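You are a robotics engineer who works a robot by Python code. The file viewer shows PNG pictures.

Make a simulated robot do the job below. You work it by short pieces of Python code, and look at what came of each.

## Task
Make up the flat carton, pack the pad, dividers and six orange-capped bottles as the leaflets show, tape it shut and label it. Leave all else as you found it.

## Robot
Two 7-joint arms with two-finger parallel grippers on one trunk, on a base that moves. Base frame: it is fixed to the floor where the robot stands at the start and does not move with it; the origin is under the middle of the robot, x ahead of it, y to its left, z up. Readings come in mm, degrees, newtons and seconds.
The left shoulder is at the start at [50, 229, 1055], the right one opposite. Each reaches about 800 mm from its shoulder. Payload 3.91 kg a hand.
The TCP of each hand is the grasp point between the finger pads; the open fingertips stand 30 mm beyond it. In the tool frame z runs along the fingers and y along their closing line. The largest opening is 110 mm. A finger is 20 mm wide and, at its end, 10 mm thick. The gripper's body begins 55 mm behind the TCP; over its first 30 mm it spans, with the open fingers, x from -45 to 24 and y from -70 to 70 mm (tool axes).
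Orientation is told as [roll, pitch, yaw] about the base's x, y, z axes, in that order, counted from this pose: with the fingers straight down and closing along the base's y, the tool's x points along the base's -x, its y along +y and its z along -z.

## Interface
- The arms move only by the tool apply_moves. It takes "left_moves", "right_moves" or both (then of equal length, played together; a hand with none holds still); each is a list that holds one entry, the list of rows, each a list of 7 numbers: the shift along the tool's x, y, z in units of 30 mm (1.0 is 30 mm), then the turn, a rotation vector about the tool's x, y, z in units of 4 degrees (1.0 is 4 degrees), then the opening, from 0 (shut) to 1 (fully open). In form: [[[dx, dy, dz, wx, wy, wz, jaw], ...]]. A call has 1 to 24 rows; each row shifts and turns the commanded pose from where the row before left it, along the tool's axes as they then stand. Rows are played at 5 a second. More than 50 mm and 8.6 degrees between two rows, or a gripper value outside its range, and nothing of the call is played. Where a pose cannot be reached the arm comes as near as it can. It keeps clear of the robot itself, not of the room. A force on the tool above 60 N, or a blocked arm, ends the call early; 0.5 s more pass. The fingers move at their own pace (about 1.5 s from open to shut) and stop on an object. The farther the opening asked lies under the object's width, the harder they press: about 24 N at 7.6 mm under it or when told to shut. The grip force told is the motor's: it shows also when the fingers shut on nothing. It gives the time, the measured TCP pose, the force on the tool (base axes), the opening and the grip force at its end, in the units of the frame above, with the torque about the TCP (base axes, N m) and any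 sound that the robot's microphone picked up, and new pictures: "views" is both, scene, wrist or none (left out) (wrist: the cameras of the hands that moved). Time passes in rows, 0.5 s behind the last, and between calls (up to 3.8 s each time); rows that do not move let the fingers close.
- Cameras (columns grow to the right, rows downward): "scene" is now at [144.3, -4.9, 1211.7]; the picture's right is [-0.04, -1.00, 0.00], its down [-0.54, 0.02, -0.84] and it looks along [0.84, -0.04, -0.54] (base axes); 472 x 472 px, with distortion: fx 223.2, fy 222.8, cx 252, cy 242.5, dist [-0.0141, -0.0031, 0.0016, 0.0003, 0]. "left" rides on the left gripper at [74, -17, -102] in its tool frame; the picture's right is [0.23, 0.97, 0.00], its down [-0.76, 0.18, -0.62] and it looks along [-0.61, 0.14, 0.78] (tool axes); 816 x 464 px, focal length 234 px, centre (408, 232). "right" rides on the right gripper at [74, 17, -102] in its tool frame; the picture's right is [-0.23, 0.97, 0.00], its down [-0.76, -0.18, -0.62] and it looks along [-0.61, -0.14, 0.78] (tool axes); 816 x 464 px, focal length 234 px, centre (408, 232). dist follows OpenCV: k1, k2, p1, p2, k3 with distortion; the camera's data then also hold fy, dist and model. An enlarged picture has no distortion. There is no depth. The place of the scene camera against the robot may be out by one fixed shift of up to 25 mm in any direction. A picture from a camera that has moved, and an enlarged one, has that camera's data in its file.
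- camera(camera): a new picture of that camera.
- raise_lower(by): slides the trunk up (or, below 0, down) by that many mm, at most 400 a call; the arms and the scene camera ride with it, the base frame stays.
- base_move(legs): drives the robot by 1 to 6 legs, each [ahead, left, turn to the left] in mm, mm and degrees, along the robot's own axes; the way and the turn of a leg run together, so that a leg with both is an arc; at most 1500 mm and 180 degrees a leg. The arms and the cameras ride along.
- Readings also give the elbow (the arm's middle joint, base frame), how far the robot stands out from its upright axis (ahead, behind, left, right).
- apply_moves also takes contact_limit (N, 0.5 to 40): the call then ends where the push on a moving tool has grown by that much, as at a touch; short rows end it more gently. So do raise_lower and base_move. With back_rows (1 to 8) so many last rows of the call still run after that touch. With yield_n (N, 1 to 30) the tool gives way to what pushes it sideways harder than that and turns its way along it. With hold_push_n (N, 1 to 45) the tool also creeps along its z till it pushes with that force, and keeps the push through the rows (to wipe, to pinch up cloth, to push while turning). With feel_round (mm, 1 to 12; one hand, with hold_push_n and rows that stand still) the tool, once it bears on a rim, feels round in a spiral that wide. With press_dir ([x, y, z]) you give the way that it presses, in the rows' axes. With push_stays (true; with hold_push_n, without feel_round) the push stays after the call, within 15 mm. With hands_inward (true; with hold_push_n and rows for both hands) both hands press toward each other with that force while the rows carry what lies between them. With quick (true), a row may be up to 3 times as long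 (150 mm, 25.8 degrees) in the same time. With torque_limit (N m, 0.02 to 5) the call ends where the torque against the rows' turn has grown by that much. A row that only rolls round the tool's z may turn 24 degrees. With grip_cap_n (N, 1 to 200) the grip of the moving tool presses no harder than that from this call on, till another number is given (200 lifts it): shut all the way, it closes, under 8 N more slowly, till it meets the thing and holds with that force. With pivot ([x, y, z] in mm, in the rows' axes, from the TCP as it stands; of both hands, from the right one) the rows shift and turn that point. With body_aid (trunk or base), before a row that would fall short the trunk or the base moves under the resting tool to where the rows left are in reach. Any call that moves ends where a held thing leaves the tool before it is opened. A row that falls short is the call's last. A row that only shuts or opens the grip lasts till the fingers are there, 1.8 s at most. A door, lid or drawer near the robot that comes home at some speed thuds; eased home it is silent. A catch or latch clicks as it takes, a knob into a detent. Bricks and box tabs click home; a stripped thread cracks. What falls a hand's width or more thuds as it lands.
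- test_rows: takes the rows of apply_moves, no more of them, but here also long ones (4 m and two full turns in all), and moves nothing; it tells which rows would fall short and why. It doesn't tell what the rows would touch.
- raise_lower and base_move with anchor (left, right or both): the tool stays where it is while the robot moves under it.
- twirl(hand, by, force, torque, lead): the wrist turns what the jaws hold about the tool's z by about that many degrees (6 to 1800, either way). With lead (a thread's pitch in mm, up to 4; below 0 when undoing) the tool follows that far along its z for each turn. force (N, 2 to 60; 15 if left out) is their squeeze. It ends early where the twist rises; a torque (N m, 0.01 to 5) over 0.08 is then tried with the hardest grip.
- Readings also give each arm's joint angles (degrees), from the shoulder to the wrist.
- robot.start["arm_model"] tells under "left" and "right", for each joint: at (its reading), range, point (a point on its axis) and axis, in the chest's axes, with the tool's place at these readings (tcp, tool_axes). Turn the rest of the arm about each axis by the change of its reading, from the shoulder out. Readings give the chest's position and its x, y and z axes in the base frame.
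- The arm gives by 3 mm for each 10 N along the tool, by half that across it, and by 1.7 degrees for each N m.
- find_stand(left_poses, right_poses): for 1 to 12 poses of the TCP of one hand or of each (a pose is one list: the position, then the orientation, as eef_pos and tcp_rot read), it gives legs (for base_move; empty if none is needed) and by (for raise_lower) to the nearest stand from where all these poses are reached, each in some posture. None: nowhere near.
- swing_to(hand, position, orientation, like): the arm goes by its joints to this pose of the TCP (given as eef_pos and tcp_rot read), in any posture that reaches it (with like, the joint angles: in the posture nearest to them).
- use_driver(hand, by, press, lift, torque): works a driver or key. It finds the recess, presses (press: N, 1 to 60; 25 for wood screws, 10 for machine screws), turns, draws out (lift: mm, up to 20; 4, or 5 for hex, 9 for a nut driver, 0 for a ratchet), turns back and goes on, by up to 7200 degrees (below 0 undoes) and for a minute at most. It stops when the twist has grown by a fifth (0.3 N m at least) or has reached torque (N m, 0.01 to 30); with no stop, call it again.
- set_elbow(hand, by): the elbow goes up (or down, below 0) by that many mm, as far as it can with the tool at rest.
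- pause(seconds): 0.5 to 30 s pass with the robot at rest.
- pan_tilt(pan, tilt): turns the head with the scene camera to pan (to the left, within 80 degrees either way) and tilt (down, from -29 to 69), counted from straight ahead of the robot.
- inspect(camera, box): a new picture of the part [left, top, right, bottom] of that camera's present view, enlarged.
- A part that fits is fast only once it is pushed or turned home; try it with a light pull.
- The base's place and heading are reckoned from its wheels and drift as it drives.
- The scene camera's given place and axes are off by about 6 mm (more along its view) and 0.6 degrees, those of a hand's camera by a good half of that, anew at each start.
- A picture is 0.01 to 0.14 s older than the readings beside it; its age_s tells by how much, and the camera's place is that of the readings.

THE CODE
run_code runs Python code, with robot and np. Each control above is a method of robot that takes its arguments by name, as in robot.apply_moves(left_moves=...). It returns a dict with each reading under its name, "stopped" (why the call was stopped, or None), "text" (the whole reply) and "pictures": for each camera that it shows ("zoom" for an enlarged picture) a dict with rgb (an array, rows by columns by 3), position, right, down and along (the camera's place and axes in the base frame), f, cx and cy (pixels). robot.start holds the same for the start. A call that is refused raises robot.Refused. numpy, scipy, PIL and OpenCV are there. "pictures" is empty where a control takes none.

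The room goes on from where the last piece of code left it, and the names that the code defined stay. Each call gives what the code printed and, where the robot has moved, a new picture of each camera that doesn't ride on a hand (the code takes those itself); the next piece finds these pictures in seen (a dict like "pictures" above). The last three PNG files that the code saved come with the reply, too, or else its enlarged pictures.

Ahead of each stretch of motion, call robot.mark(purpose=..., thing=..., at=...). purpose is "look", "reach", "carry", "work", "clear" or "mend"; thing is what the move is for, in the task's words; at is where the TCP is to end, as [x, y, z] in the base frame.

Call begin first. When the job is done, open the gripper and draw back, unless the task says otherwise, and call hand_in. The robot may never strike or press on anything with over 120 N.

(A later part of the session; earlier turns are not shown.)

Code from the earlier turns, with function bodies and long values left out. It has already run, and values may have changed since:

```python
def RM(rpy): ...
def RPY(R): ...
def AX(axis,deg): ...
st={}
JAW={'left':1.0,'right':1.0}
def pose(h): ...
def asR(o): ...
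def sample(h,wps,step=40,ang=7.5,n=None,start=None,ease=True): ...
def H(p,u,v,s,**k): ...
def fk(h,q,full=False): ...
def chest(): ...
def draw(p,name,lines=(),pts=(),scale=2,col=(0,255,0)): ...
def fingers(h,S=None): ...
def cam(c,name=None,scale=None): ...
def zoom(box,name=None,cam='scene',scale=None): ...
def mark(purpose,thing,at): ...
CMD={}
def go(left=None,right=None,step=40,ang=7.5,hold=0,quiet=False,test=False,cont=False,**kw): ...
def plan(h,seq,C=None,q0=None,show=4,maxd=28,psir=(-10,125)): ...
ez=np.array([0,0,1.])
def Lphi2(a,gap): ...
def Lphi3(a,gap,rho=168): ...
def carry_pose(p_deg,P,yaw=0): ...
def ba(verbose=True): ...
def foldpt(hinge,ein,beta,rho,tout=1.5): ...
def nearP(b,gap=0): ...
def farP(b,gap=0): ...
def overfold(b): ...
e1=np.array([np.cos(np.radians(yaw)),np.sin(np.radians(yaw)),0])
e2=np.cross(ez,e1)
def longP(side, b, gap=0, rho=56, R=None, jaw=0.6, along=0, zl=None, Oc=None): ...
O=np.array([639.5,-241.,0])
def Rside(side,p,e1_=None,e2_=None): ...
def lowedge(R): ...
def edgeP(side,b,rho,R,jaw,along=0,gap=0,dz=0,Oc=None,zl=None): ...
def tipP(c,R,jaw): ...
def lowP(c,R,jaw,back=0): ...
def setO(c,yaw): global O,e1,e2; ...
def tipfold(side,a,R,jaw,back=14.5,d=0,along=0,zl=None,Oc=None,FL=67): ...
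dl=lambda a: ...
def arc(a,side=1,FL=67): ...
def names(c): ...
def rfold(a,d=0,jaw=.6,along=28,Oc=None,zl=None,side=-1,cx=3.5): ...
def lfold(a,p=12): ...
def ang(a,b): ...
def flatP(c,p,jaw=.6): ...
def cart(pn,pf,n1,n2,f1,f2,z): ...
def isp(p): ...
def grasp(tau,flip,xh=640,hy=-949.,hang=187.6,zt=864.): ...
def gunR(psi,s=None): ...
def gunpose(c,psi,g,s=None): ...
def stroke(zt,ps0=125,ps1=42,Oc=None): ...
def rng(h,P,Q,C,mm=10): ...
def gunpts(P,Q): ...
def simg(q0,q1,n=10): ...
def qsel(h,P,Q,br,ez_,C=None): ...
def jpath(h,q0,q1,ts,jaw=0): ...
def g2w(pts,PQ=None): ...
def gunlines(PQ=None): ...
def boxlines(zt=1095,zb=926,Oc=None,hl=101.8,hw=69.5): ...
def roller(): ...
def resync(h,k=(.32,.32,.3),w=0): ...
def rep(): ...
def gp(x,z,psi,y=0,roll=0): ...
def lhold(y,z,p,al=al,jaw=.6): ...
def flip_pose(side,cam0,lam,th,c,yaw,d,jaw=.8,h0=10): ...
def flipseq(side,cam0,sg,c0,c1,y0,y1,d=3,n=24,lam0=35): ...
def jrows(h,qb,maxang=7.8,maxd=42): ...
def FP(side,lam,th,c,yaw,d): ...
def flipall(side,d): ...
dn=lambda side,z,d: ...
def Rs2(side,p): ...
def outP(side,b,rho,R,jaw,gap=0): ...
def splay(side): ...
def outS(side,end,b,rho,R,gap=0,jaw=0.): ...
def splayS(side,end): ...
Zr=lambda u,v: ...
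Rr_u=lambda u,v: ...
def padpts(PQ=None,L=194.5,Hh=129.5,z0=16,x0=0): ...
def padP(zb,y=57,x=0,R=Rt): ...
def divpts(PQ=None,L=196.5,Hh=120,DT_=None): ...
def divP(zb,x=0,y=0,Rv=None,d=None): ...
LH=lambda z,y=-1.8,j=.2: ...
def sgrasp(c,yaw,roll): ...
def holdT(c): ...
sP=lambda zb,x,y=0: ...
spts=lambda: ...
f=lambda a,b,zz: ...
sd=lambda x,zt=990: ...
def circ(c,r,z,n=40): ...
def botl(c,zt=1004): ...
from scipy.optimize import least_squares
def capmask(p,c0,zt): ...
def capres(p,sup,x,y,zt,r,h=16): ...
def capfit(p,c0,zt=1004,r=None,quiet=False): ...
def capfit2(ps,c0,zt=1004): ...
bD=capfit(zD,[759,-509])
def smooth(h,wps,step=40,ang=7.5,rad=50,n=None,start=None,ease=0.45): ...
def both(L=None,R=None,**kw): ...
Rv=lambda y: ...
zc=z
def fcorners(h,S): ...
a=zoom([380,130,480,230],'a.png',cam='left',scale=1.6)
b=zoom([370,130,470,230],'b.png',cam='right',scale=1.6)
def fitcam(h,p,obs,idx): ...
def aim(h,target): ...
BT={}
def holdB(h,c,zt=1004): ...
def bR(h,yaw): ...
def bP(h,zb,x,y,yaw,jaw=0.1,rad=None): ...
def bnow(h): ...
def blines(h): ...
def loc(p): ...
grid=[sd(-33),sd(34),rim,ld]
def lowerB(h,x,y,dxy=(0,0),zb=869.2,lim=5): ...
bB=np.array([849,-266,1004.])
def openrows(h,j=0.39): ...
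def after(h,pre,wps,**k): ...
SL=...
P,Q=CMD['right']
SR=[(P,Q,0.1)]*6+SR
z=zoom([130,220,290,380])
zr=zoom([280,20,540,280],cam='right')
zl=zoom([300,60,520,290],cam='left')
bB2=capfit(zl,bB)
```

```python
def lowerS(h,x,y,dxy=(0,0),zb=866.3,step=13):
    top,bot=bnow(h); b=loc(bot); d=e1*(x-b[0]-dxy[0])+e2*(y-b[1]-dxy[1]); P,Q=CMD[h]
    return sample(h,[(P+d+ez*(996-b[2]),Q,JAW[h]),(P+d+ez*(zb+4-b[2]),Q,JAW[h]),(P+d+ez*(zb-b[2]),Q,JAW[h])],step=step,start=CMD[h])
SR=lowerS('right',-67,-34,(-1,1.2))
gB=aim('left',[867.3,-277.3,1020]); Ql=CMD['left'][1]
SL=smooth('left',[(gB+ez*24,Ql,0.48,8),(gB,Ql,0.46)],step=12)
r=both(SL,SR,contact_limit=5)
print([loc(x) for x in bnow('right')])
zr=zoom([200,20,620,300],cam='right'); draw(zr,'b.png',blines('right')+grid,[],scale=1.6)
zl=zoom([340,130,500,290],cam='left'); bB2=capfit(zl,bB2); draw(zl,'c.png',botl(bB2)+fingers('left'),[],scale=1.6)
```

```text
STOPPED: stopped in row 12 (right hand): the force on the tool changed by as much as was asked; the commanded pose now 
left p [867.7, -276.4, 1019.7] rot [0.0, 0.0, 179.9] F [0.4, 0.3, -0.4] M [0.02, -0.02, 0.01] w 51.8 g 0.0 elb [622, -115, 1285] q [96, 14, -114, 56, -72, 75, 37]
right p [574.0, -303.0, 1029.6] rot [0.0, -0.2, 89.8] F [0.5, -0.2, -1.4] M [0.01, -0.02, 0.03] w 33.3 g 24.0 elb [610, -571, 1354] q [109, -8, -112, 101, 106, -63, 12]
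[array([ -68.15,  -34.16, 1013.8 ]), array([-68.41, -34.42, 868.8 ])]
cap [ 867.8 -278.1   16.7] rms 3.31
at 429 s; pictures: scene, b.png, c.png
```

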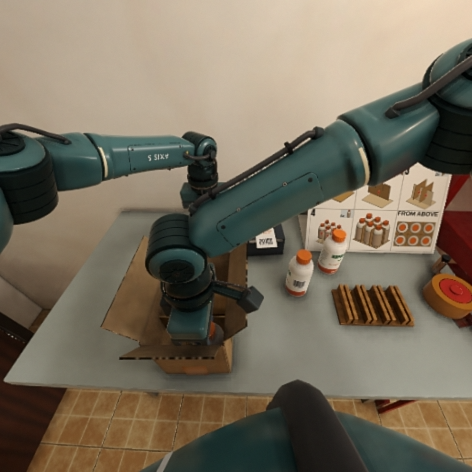

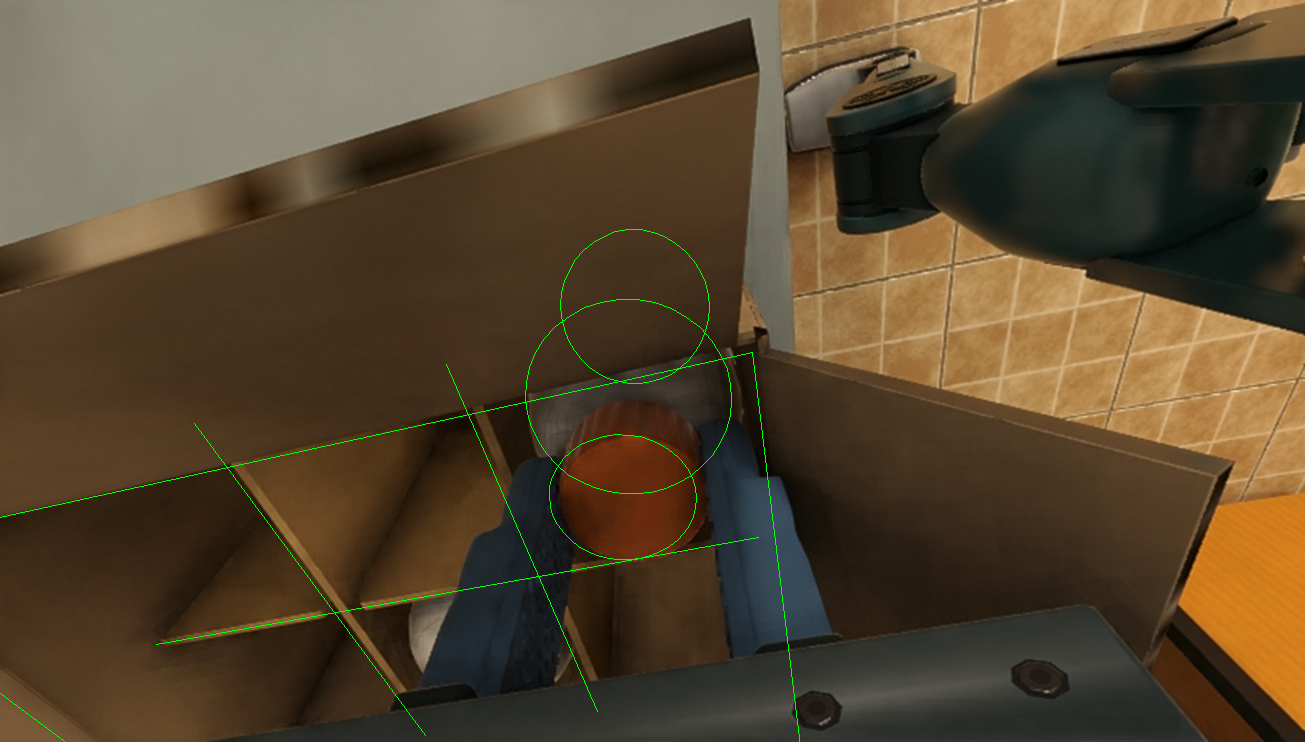

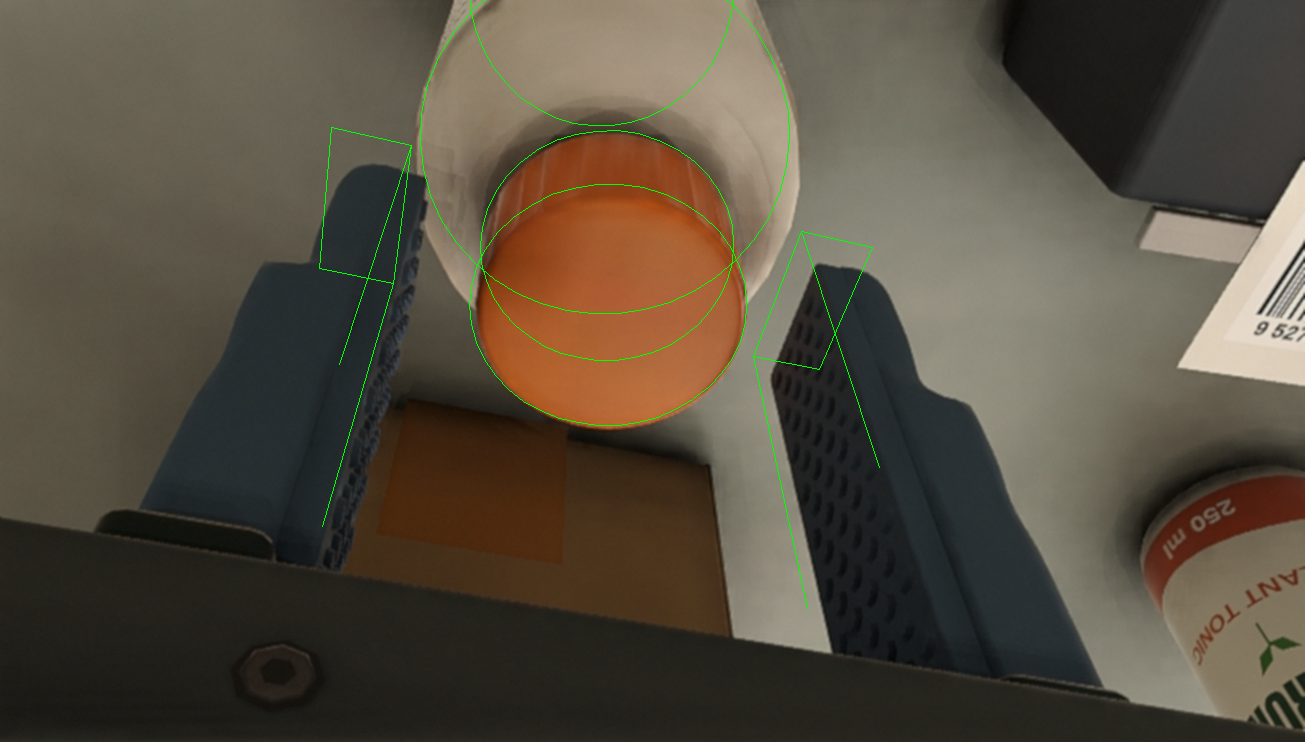

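```python
def camtcp(h,p=None):
    p=p or cam(h); s=1 if h=='left' else -1
    Mt=np.array([[0.23*s,0.97,0],[-0.76,0.18*s,-0.62],[-0.61,0.14*s,0.78]]).T; u,_,vt=np.linalg.svd(Mt); Mt=u@vt
    M=np.stack([p['right'],p['down'],p['along']],1).astype(float); u,_,vt=np.linalg.svd(M); M=u@vt
    R=M@Mt.T; Q=pose(h)[1]
    return np.array(p['position'])-Q@np.array([74,-17*s,-102]),RPY(R)
for h in('left','right'):
    print(h,camtcp(h),pose(h)[0],RPY(pose(h)[1]),CMD[h][0])
    c,A=chest(); p_,R_=fk(h,np.array(st[h+'_joint angles'])); print('  fk',A@p_+c)
print(gB)
```

```text
left (array([ 867.47, -279.57, 1019.6 ]), array([  0.15,  -0.03, 179.76])) [ 867.7 -276.4 1019.7] [  0.    0.  179.9] [ 867.64 -276.44 1019.82]
  fk [ 867.35 -277.85 1019.66]
right (array([ 571.36, -303.3 , 1030.86]), array([ 0.05, -0.13, 90.  ])) [ 574.  -303.  1029.6] [ 0.  -0.2 89.8] [ 573.92 -302.97 1030.02]
  fk [ 573.85 -303.8  1030.28]
[ 868.1 -276.2 1018.5]
at 429 s; pictures: none, as the robot has not moved
```

```python
OFF={}
for h,p in(('left',a),('right',b)):
    OFF[h]=RM(p['S'][h+'_tcp_rot']).T@(np.array(p['position'])-np.array(p['S'][h+'_eef_pos']))
print(OFF)
def ctcp(h,p): return np.array(p['position'])-RM(p['S'][h+'_tcp_rot'])@OFF[h]
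def cfing(h,p):
    S=dict(p['S']); S[h+'_eef_pos']=ctcp(h,p); return fingers(h,S)
draw(zl,'c.png',botl(bB2)+cfing('left',zl),[],scale=1.6)
print(ctcp('left',zl),bB2-ctcp('left',zl))
```

```text
{'left': array([  76.14,  -16.28, -100.82]), 'right': array([  74.62,   17.71, -102.12])}
[ 865.33 -278.85 1020.78] [  2.48   0.72 -16.78]
at 429 s; pictures: c.png
```

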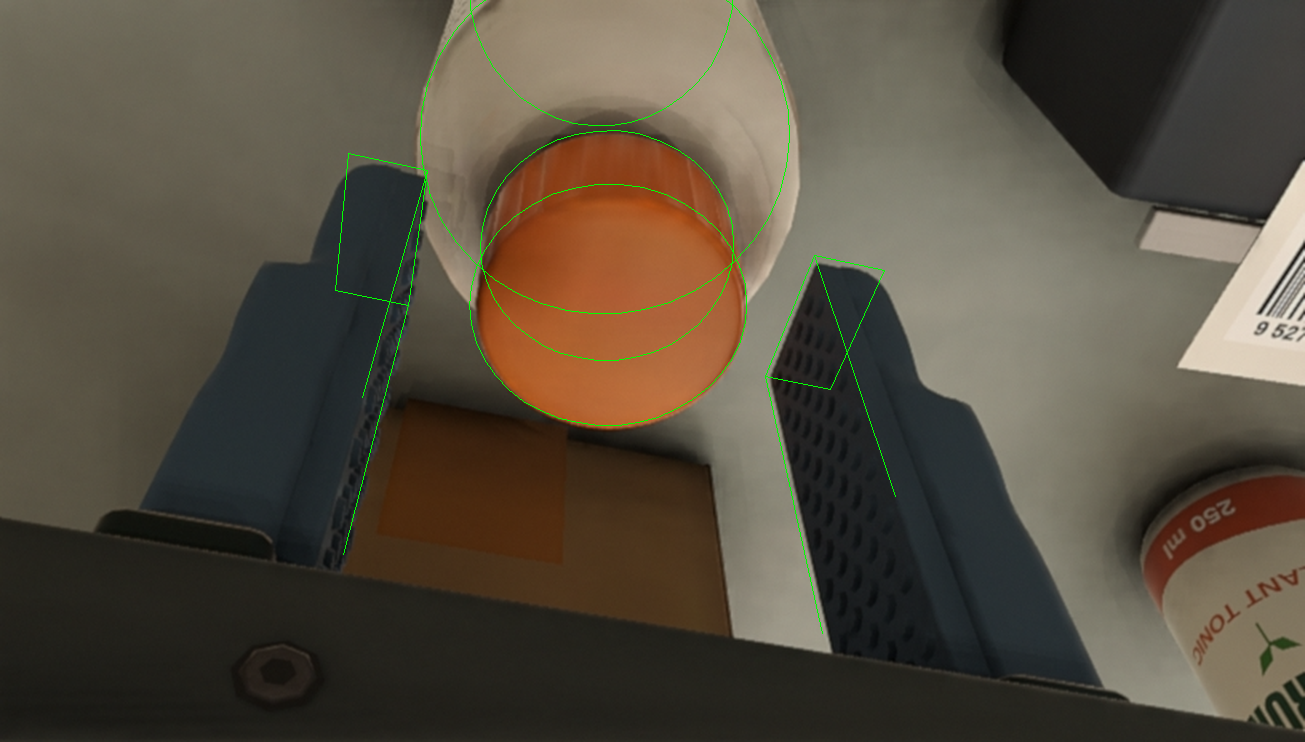

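```python
P,Q=CMD['left']; gB=P+[2.3,0.7,-0.5]
SL=[(gB,Q,0.42),(gB,Q,0.3)]+[(gB,Q,0.1)]*3
P,Q=CMD['right']; P1=P+[1.5,0,-.3]
SR=after('right',[(P+[.7,0,-.3],Q,0.31),(P1,Q,0.345),(P1+[0.3,0,3],Q,0.345)],[(P1+[2,0,25],Q,0.35,8),(P1+[3,0,112],Q,0.4,45),((690,-440,1140),Rv(70),0.48),((bD[0],bD[1],1120),Rv(50),0.5,35),((bD[0],bD[1],1062),Rv(50),0.5)])
m,_=plan('right',SR,q0=st['right_joint angles'],show=0); print(m)
for s in SR: print(np.round(loc(s[0])),end=' ')
mark('reach','bottle',[bD[0],bD[1],1020])
r=both(SL,SR)
zr=zoom([300,90,500,290],cam='right'); bD2=capfit(zr,bD); draw(zr,'b.png',botl(bD2)+cfing('right',zr),[],scale=1.6); print(bD2-ctcp('right',zr))
zl=zoom([340,130,500,290],cam='left'); draw(zl,'c.png',botl(ctcp('left',zl))+cfing('left',zl),[],scale=1.6)
z=zoom([130,240,260,370]); draw(z,'a.png',grid,[],scale=2)
```

```text
19.464264036260474
[ -68.  -33. 1030.] [ -67.  -33. 1030.] [ -66.  -33. 1033.] [ -65.  -33. 1050.] [ -64.  -33. 1083.] [ -61.  -37. 1122.] [ -40.  -62. 1141.] [ -15.  -93. 1141.] [  10. -123. 1141.] [  36. -154. 1139.] [  62. -183. 1135.] [  87. -211. 1128.] [ 110. -235. 1111.] [ 114. -240. 1080.] [ 114. -240. 1062.] left p [868.6, -276.8, 1018.8] rot [0.0, 0.0, 179.9] F [0.1, 0.1, 0.5] M [0.03, 0.0, -0.03] w 32.7 g 23.0 elb [625, -118, 1282] q [96, 14, -114, 55, -72, 75, 37]
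right p [756.2, -511.1, 1061.4] rot [0.2, -0.3, 50.4] F [0.2, -0.1, 0.4] M [0.03, 0.02, 0.0] w 55.0 g 0.0 elb [595, -748, 1345] q [110, 25, -118, 92, 108, -70, 9]
cap [ 756.6 -513.5   16.5] rms 0.69
[  1.05  -1.85 -55.91]
at 438 s; pictures: scene, b.png, c.png, a.png
```

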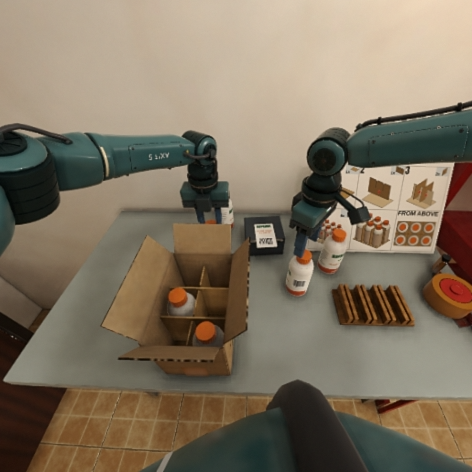

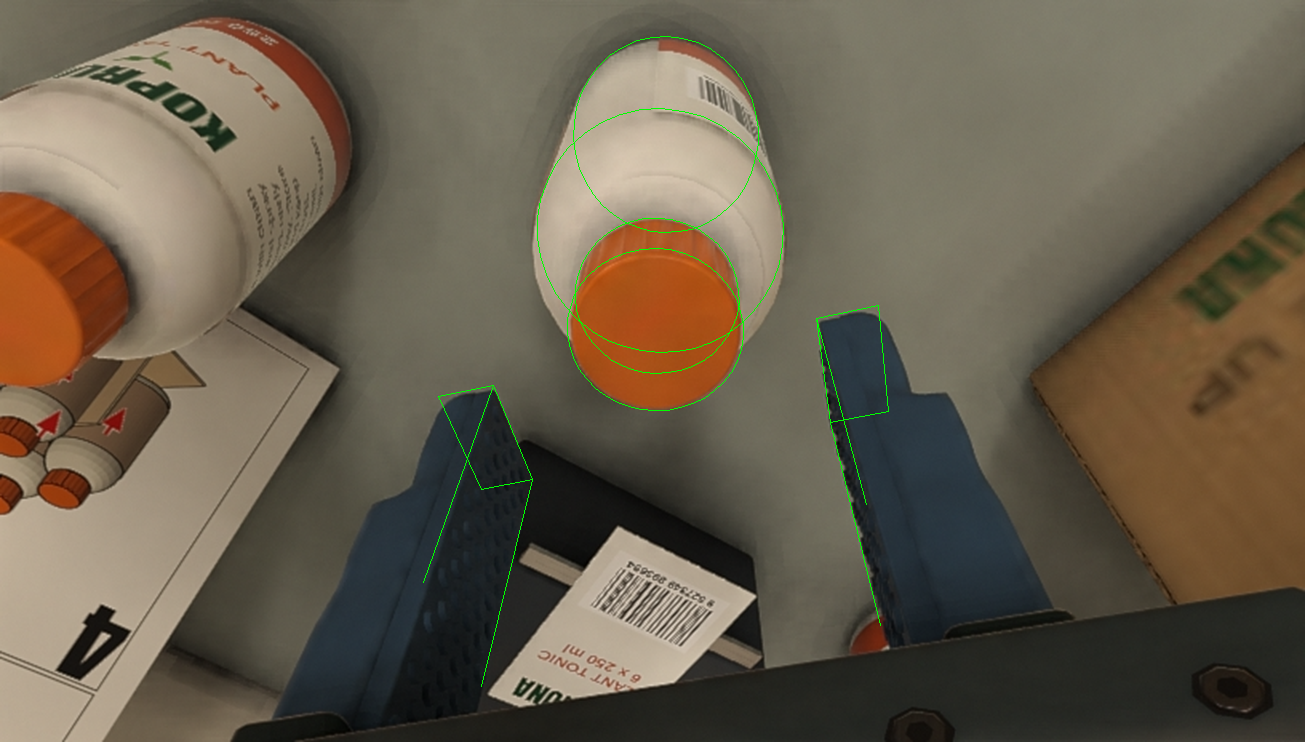

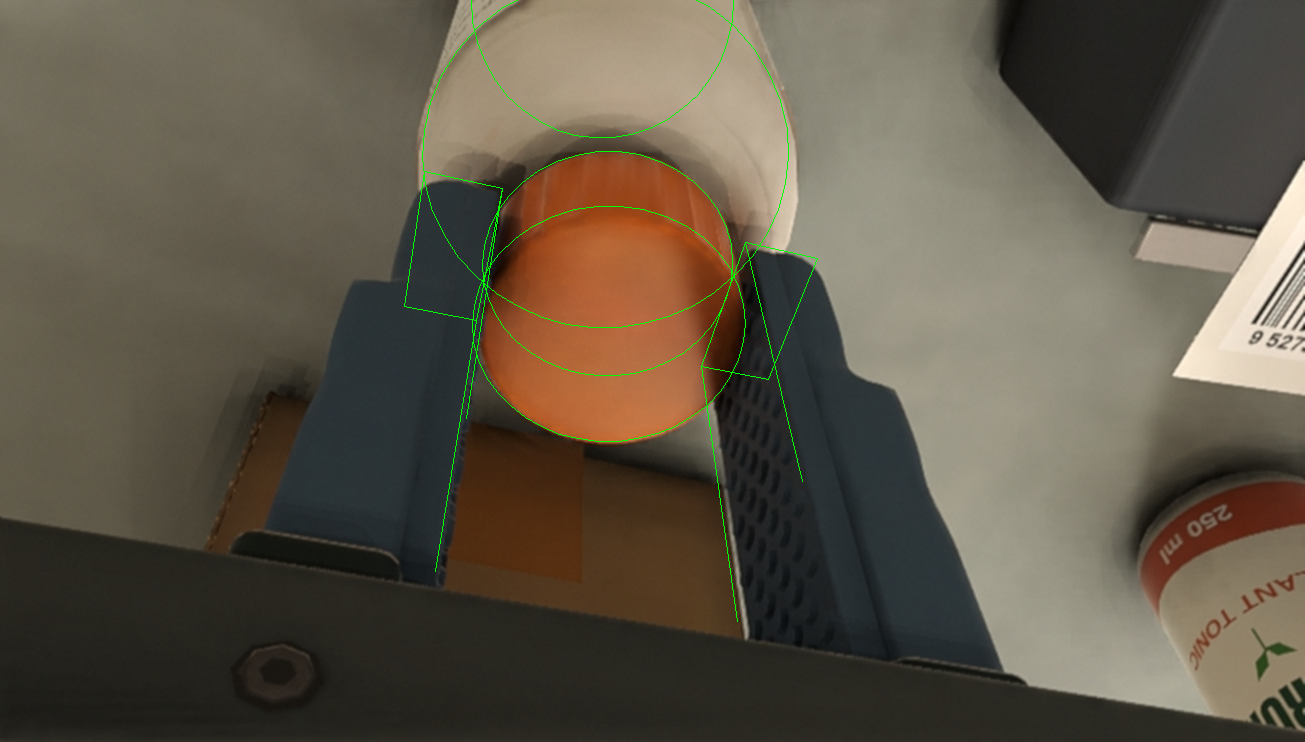

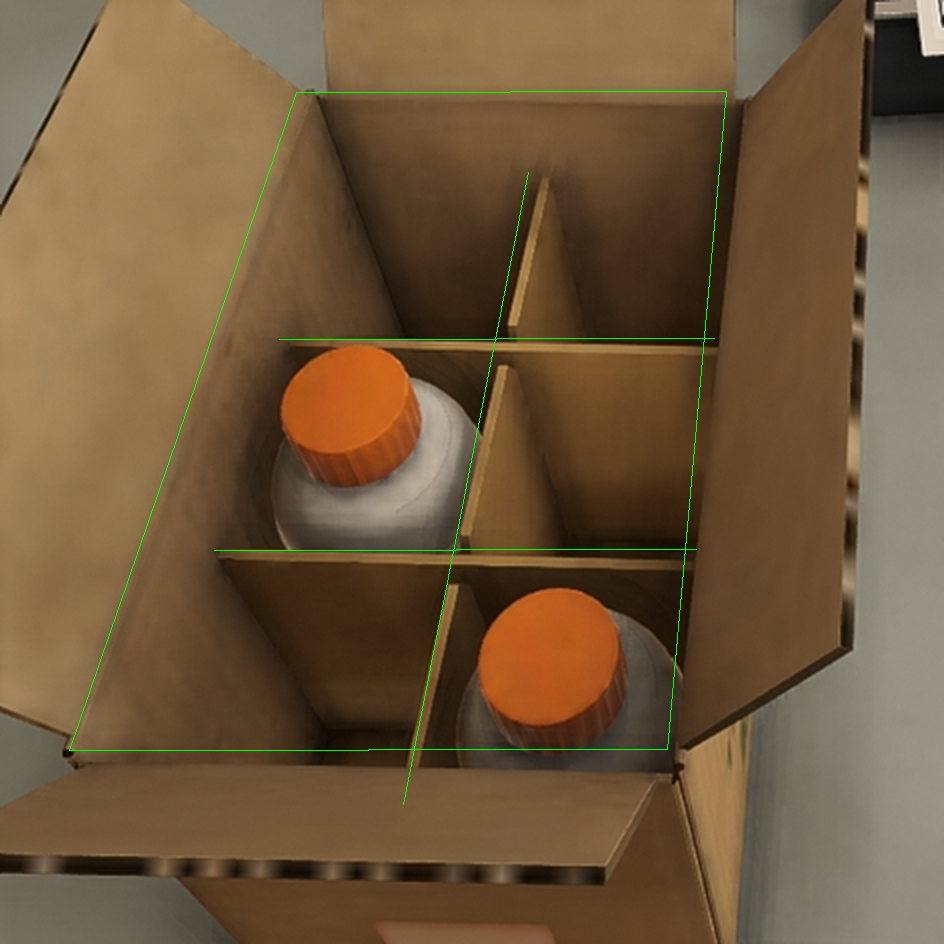

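```python
def fitO(p,obs,sc=2):
    """obs: list of ((u,v),(x,y,z) in carton frame)"""
    Pw=np.array([H(p,u,v,sc,z=q[2]) for (u,v),q in obs]); Lq=np.array([q for _,q in obs],float)
    def res(v):
        R=AX([0,0,1],v[2]); return ((Lq@R.T)[:,:2]+v[:2]-Pw[:,:2]).ravel()
    s=least_squares(res,[O[0],O[1],0]); print('fit',s.x,np.round(s.fun,1)); return s.x
old=fitO(zc,[((68,750),(-100.5,68.5,1028)),((680,748),(-100.5,-68.5,1028)),((290,94),(100.5,68.5,1028)),((730,92),(100.5,-68.5,1028))])
new=fitO(z,[((68,748),(-100.5,68.5,1028)),((680,768),(-100.5,-68.5,1028)),((310,93),(100.5,68.5,1028)),((745,100),(100.5,-68.5,1028))])
gn=fitO(z,[((545,178),(98,.5,990)),((460,561),(-33,.5,990)),((507,346),(34,.5,990)),((218,557),(-33,65,990)),((290,342),(34,65,990))])
for c0 in([642.8,-236],[574,-303]):
    for zt in(1012,1014): print(loc(capfit(z,c0,zt)))
```

```text
fit [ 642.9  -270.28    0.05] [-1.7 -0.1 -1.   0.5  1.2 -0.2  1.5 -0.2]
fit [ 640.43 -273.23   -1.57] [-2.2  0.  -0.6  0.7  1.4  0.5  1.5 -1.2]
fit [ 639.46 -272.73   -1.8 ] [-0.4  0.4  0.3  0.3 -0.3  0.2  0.7 -0.5 -0.2 -0.4]
cap [ 643.3 -237.1   17.6] rms 1.17
[   0.86   32.95 1012.  ]
cap [ 642.1 -237.8   17.5] rms 1.17
[  -0.34   32.2  1014.  ]
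cap [ 572.1 -303.3   17.3] rms 1.4
[ -70.01  -33.62 1012.  ]
cap [ 571.3 -303.7   17.2] rms 1.4
[ -70.85  -34.04 1014.  ]
at 438 s; pictures: none, as the robot has not moved
```

```python
setO((639.7,-272.8),-1.8)
def mkgrid():
    f=lambda a,b,zz:O+e1*a+e2*b+ez*zz
    return [[f(x,-65,990),f(x,65,990)] for x in(-33,34)]+[[f(-98,.5,990),f(98,.5,990)],[f(a*99.2,b*66.9,1028) for a,b in((1,1),(1,-1),(-1,-1),(-1,1),(1,1))]]
grid=mkgrid()
def holdB(h,v=(0,0,16)):
    Q=CMD[h][1]; BT[h]=(np.array(v,float),Q.T.copy(),RPY(Q)[2])
holdB('left',(0,0,15.7))
P,Q=CMD['left']
SL=smooth('left',[(P+[-25,8,190],bR('left',172),0.1,70),((800,-255,1266),bR('left',158),0.1,35),bP('left',1104,78,31,138,rad=35),bP('left',1040,63.5,31,134,rad=25),bP('left',1002,63.5,31,134)],step=40)
m,_=plan('left',SL,q0=st['left_joint angles'])
for s in SL: print(np.round(loc(s[0])-[0,0,161]),end=' ')
P,Q=CMD['right']; gD=P+[1.05,-1.85,-55.9+15.5]
SR=smooth('right',[(gD+ez*22,Q,0.47,8),(gD,Q,0.45)],step=14)
```

```text
0 [ 868. -275. 1037.] q [  98   15 -114   56  -71   76   37] m 32 elb [ 623. -112. 1292.] wr [ 868. -275. 1227.]
4 [ 845. -268. 1188.] q [ 117   17 -119   61  -57   86   29] m 27 elb [ 594. -103. 1388.] wr [ 845. -268. 1378.]
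8 [ 749. -248. 1265.] q [ 134   28 -120   85  -52   89   12] m 25 elb [ 530.  -43. 1447.] wr [ 749. -248. 1455.]
12 [ 704. -244. 1163.] q [ 124   38 -116  106  -65   81   13] m 31 elb [ 537.    3. 1394.] wr [ 704. -244. 1353.]
min margin 24 
[228.   5. 876.] [224.   6. 909.] [218.   8. 948.] [213.   9. 988.] [ 205.   11. 1027.] [ 191.   15. 1064.] [ 167.   21. 1092.] [ 139.   25. 1103.] [ 109.   28. 1104.] [  79.   31. 1090.] [  67.   31. 1052.] [  64.   31. 1020.] [  63.   31. 1002.]
at 438 s; pictures: none, as the robot has not moved
```

```python
P,Q=CMD['left']
SL=smooth('left',[(P+[-14,6,215],bR('left',172),0.1,60),((805,-256,1267),bR('left',158),0.1,35),bP('left',1104,78,31,138,rad=35),bP('left',1040,63.5,31,134,rad=25),bP('left',1002,63.5,31,134)],step=40)
m,_=plan('left',SL,q0=st['left_joint angles'],show=0)
for s in SL: print(np.round(loc(s[0])-[0,0,161]),end=' ')
mark('carry','bottle',bP('left',868,67,34.4,134)[0])
r=both(SL,SR)
def bnow(h,P=None):
    P0,Q=pose(h); P=P0 if P is None else P; top=P+Q@BT[h][0]; up=Q@BT[h][1]@ez; return top,top-up*145
def blines(h,P=None):
    top,bot=bnow(h,P); u=(top-bot)/145
    return [circ(top,16.5,top[2]),circ(bot+u*7,29.5,bot[2]+7),circ(bot+u*95,29.5,bot[2]+95)]
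zl=zoom([280,20,540,280],cam='left'); Pc=ctcp('left',zl)
print('read',loc(bnow('left')[1]),'cam',loc(bnow('left',Pc)[1]),'cmd',loc(bnow('left',CMD['left'][0])[1]))
z=zoom([130,200,270,340]); draw(z,'a.png',blines('left')+grid,[],scale=2)
draw(zl,'b.png',blines('left',Pc)+grid,[],scale=1.6)
zr=zoom([320,120,480,280],cam='right'); bD2=capfit(zr,bD2); draw(zr,'c.png',botl(bD2)+cfing('right',zr),[],scale=1.6); print(bD2-ctcp('right',zr))
```

```text
[229.   5. 875.] [227.   6. 907.] [225.   7. 945.] [222.   7. 982.] [ 219.    9. 1020.] [ 212.   11. 1057.] [ 193.   15. 1088.] [ 165.   21. 1101.] [ 136.   25. 1105.] [ 105.   28. 1104.] [  77.   31. 1086.] [  66.   31. 1050.] [  64.   31. 1019.] [  63.   31. 1002.] left p [705.4, -244.7, 1160.9] rot [-0.2, 0.0, 133.9] F [0.2, -0.7, -2.7] M [0.01, 0.03, -0.01] w 32.7 g 23.1 elb [547, 12, 1360] q [116, 40, -105, 106, -71, 87, 16]
right p [756.4, -510.3, 1020.7] rot [0.0, -0.1, 50.5] F [-0.1, 0.1, 0.7] M [-0.01, -0.01, -0.02] w 49.3 g 0.1 elb [601, -745, 1324] q [105, 24, -120, 91, 105, -66, 10]
read [  65.18   30.55 1000.2 ] cam [  63.19   30.71 1001.53] cmd [  63.89   31.4  1002.  ]
cap [ 755.5 -513.9   16.5] rms 1.01
[ -1.16  -1.49 -16.01]
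at 441 s; pictures: scene, a.png, b.png, c.png
```

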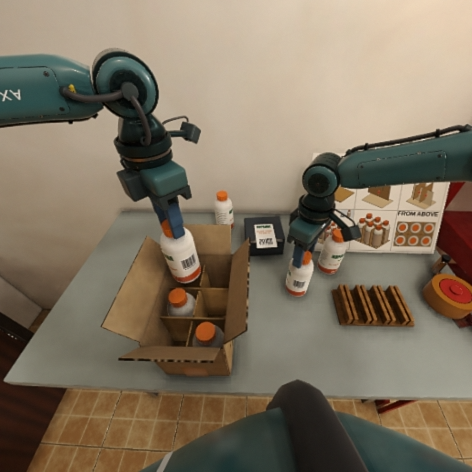

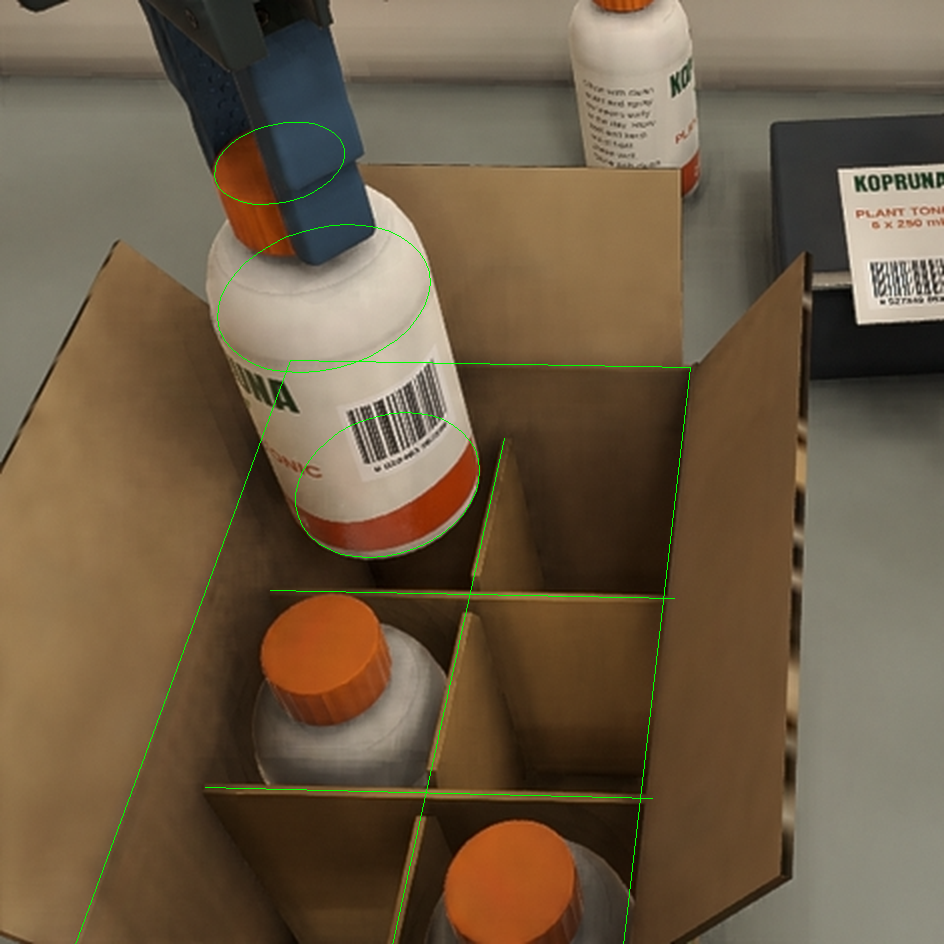

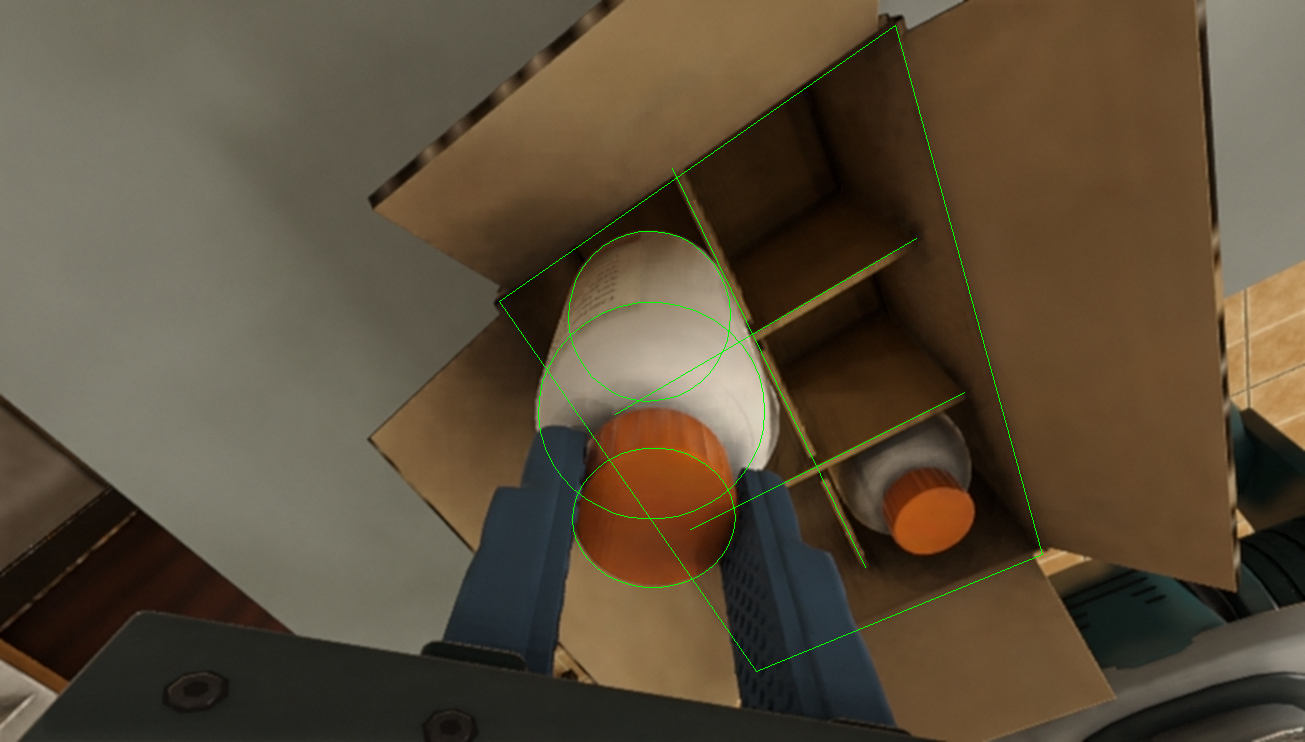

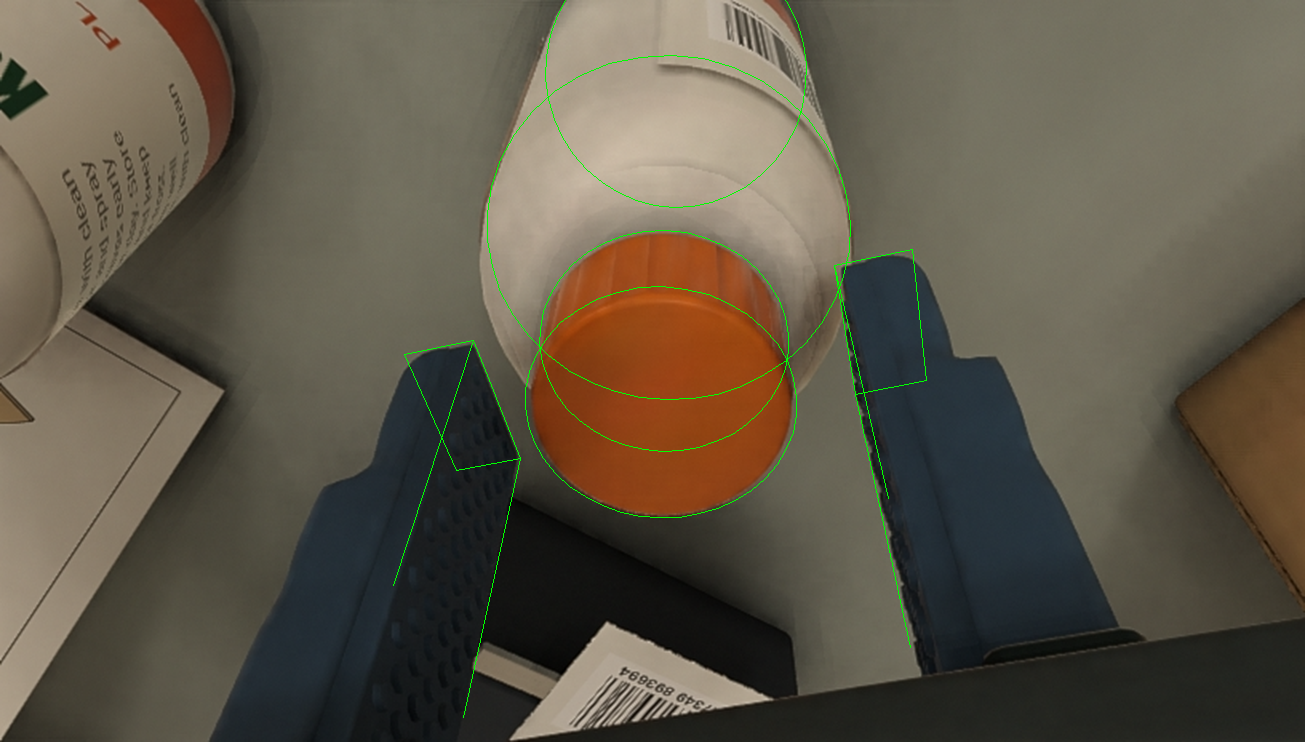

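```python
def lowerS(h,b,x,y,zb=866.3,step=13):
    d=e1*(x-b[0])+e2*(y-b[1]); P,Q=CMD[h]
    return sample(h,[(P+d+ez*(996-b[2]),Q,JAW[h]),(P+d+ez*(zb+4-b[2]),Q,JAW[h]),(P+d+ez*(zb-b[2]),Q,JAW[h])],step=step,start=CMD[h])
SL=lowerS('left',[64,31,1001.5],66.5,33.9)
P,Q=CMD['right']; gD=P+[-1.1,-1.5,-.3]; SR=[(gD,Q,0.42),(gD,Q,0.3),(gD,Q,0.1)]
r=both(SL,SR,contact_limit=4.5)
print(r['text'][:300])
print(loc(bnow('left')[1]))
zl=zoom([200,20,620,300],cam='left'); draw(zl,'b.png',blines('left',ctcp('left',zl))+grid,[],scale=1.6)
zC=zoom([200,175,260,235]); draw(zC,'a.png',botl([1015,-286]),[],scale=2)
```

```text
STOPPED: stopped in row 12 (left hand): the force on the tool changed by as much as was asked; the commanded pose now l
left p [705.5, -240.6, 1030.3] rot [-0.1, 0.0, 133.9] F [0.2, -0.3, -1.8] M [0.03, 0.05, 0.0] w 32.7 g 23.2 elb [564, 10, 1306] q [102, 40, -113, 108, -86, 73, 19]
right p [757.1, -512.6, 1021.5] rot [0.0, 0.0, 50.5] F [-0.5, -0.7, 0.7] M [-0.03, 0.04, 0.0] w 31.9 g 23.5 elb [600, -743, 1327] q [105, 24, -120, 91, 104, -66, 10]
time_s: 447.3
left_eef_pos: [705.5, -240.6, 1030.3]
left_tcp_rot: [-0.1, 0.0, 133.9]
left_contact_force: [0.2, -0.3, -1.8]
left_moment: [0.03, 0.05, 0.0]
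left_width: 32.7
left_gripper_force: 23.2
left_joint angles: [102.0, 40.2, -112.7, 107.5, -85.5, 73.2, 18.8]
left_elbow: [564.1, 10.0, 1306.5]
rig
[ 64.95  34.45 869.6 ]
at 447 s; pictures: scene, b.png, a.png
```

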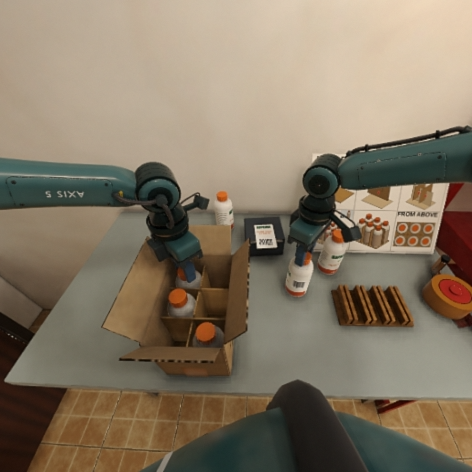

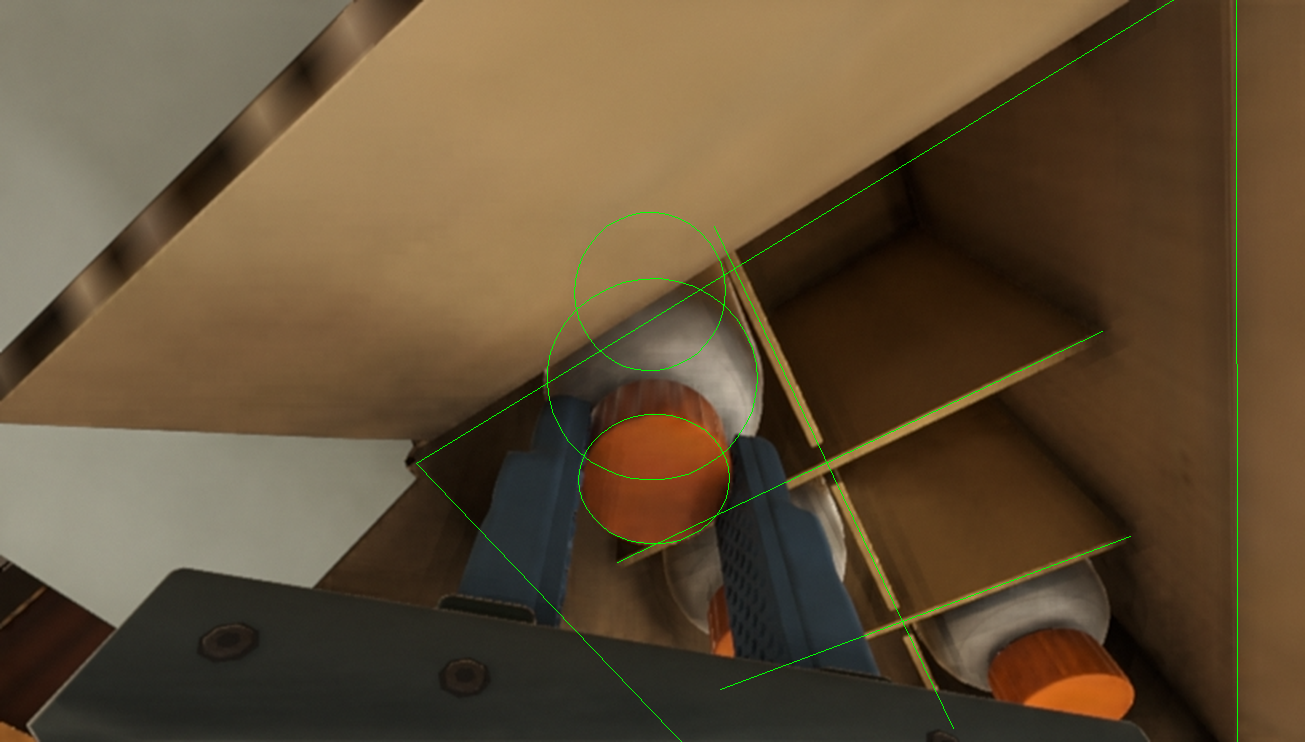

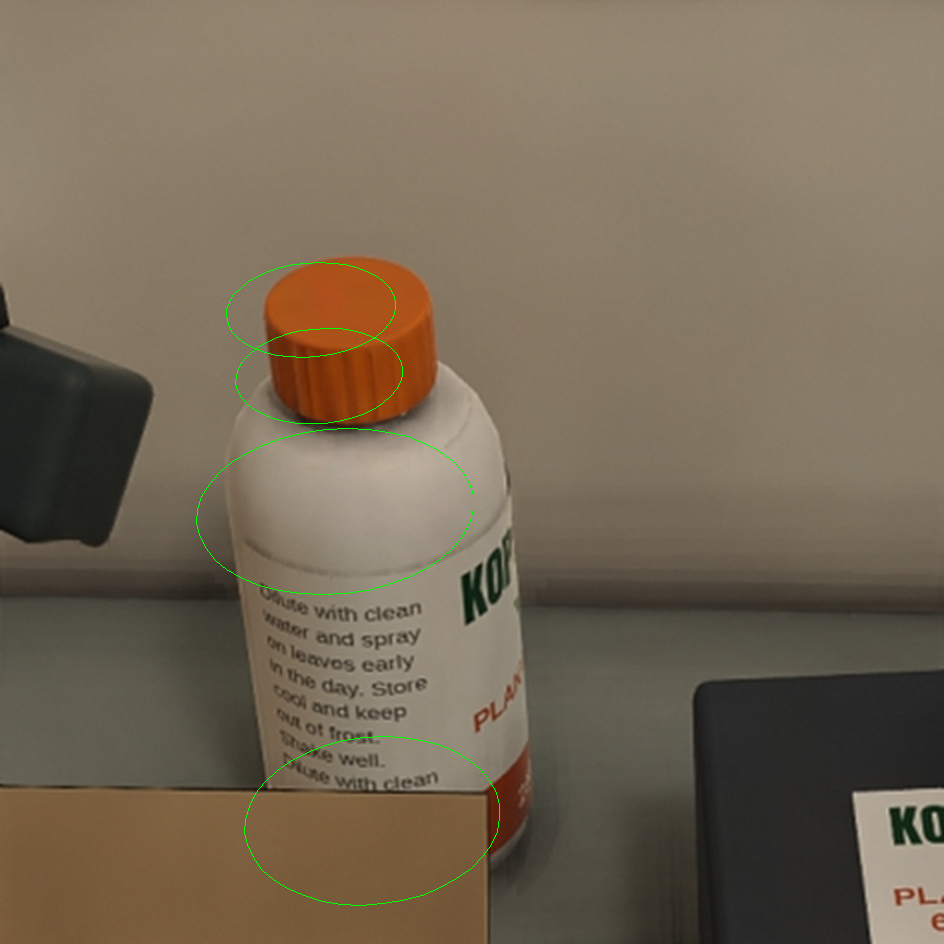

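```python
bC=capfit(zC,[1018,-293])
LAM=35
def Rlean(az,lam=LAM): return AX([0,0,1],az)@AX([0,1,0],-lam)@Rv(180)
RC=Rlean(-10); print(RC,RPY(RC))
gC=np.array([bC[0],bC[1],1004-5.5])-RC[:,2]*24
P,Q=CMD['left']
pre=[(P,Q,0.31),(P-ez*.3,Q,0.35),(P+ez*3,Q,0.35)]
SL=after('left',pre,[(P+[-1,-1,25],Q,0.355,8),(P+[0,-1,113],Q,0.4,40),((860,-270,1135),Rlean(-18,24),0.48),(gC-RC[:,2]*62,RC,0.5)])
m,_=plan('left',SL+sample('left',[(gC,RC,.5)],start=SL[-1][:2],step=20),q0=st['left_joint angles'])
for s in SL: print(np.round(loc(s[0]+s[1][:,2]*30)),end=' ')
BT['left']=(RC.T@(np.array([bC[0],bC[1],1004])-gC),RC.T.copy(),-10)
def WC(P,Q): return [(P+[-6,1,45],Q,0.1,25),bP('left',1010,290,-12,-14,rad=60),bP('left',1104,195,-14,-35,rad=40),bP('left',1104,40,-28,-82,rad=50),bP('left',1040,0.5,-31,-92,rad=25),bP('left',1002,0.5,-31,-92)]
S2_=smooth('left',WC(gC,RC),start=(gC,RC))
print(); m,_=plan('left',S2_+[bP('left',z_,.5,-34,-92) for z_ in(960,910,868)])
for s in S2_: print(np.round(loc(s[0]+s[1]@BT['left'][0])-[0,0,145]),end=' ')
```

```text
cap [1015.7 -293.2   17.1] rms 1.24
[[ 0.81 -0.17  0.56]
 [-0.14 -0.98 -0.1 ]
 [ 0.57 -0.   -0.82]] [ -0.  35. 170.]
0 [ 705. -241. 1031.] q [ 101   41 -111  108  -86   74   19] m 35 elb [ 566.   13. 1301.] wr [ 705. -241. 1221.]
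4 [ 705. -242. 1083.] q [ 108   41 -109  109  -80   79   18] m 35 elb [ 559.   15. 1328.] wr [ 704. -242. 1273.]
8 [ 794. -258. 1139.] q [ 108   38 -103   96  -84   75   27] m 39 elb [ 569.   -1. 1334.] wr [ 752. -239. 1323.]
12 [ 926. -279. 1094.] q [  97   26 -102   73 -100   58   39] m 44 elb [ 608.  -58. 1291.] wr [ 831. -258. 1258.]
16 [ 985. -288. 1044.] q [  89   15 -103   52 -102   49   35] m 38 elb [ 626. -112. 1251.] wr [ 877. -269. 1199.]
18 [1002. -291. 1018.] q [  86   10 -103   40  -98   46   28] m 32 elb [ 630. -142. 1233.] wr [ 895. -272. 1174.]
min margin 33 
[  65.   34. 1001.] [  65.   34. 1001.] [  65.   34. 1004.] [  64.   34. 1021.] [  64.   33. 1053.] [  67.   33. 1090.] [  95.   28. 1111.] [ 127.   22. 1111.] [ 160.   17. 1110.] [ 193.   12. 1108.] [ 230.    7. 1101.] [ 267.    3. 1087.] [ 301.   -0. 1069.] [ 329.   -3. 1053.] [ 345.   -4. 1044.] 
0 [1000. -290. 1036.] q [  86   11  -98   43 -102   49   29] m 34 elb [ 629. -134. 1237.] wr [ 892. -271. 1191.]
4 [ 919. -290. 1162.] q [ 101   28  -96   77 -101   62   39] m 50 elb [ 602.  -49. 1311.] wr [ 814. -261. 1318.]
8 [ 810. -286. 1260.] q [109  42 -87  97 -85  70  18] m 44 elb [ 553.   18. 1340.] wr [ 726. -216. 1415.]
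12 [ 716. -288. 1263.] q [105  51 -78 108 -68  74  -8] m 35 elb [ 525.   53. 1318.] wr [ 678. -186. 1418.]
16 [ 640. -290. 1179.] q [ 92  58 -78 122 -65  70 -28] m 21 elb [ 503.   77. 1272.] wr [ 644. -181. 1335.]
20 [ 640. -293. 1027.] q [ 67  57 -79 122 -86  59 -34] m 21 elb [ 492.   76. 1191.] wr [ 643. -184. 1183.]
min margin 20 
[374.  -8. 877.] [365.  -8. 908.] [343.  -9. 941.] [319. -10. 972.] [ 293.  -12. 1003.] [ 267.  -12. 1033.] [ 239.  -13. 1061.] [ 209.  -14. 1088.] [ 181.  -16. 1100.] [ 156.  -18. 1104.] [ 132.  -21. 1104.] [ 107.  -23. 1104.] [  82.  -25. 1104.] [  57.  -27. 1099.] [  31.  -29. 1085.] [   8.  -30. 1052.] [   1.  -31. 1020.] [   0.  -31. 1002.]
at 447 s; pictures: none, as the robot has not moved
```

```python
mark('reach','bottle',gC)
r=both(SL,None)
zl=zoom([300,90,520,300],cam='left'); bC2=capfit(zl,bC); draw(zl,'b.png',botl(bC2)+cfing('left',zl),[],scale=1.6)
Pc=ctcp('left',zl); print(Pc,CMD['left'][0],bC2-Pc, bC-CMD['left'][0])
for zt in(1002,1006): capfit(zl,bC,zt)
z=zoom([130,240,260,370]); draw(z,'a.png',grid,[],scale=2)
```

```text
left p [970.3, -284.3, 1066.4] rot [-0.1, 34.8, 170.0] F [-0.2, -0.4, 0.4] M [0.01, 0.0, 0.02] w 55.3 g 0.0 elb [622, -99, 1278] q [94, 18, -108, 58, -99, 49, 39]
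cap [1017.6 -294.1   16. ] rms 0.77
[ 967.91 -285.2  1065.74] [ 967.08 -284.59 1068.95] [ 49.67  -8.92 -61.74] [ 48.58  -8.57 -64.95]
cap [1018.1 -294.4   16.2] rms 0.76
cap [1017.1 -293.8   15.8] rms 0.79
at 451 s; pictures: scene, b.png, a.png
```

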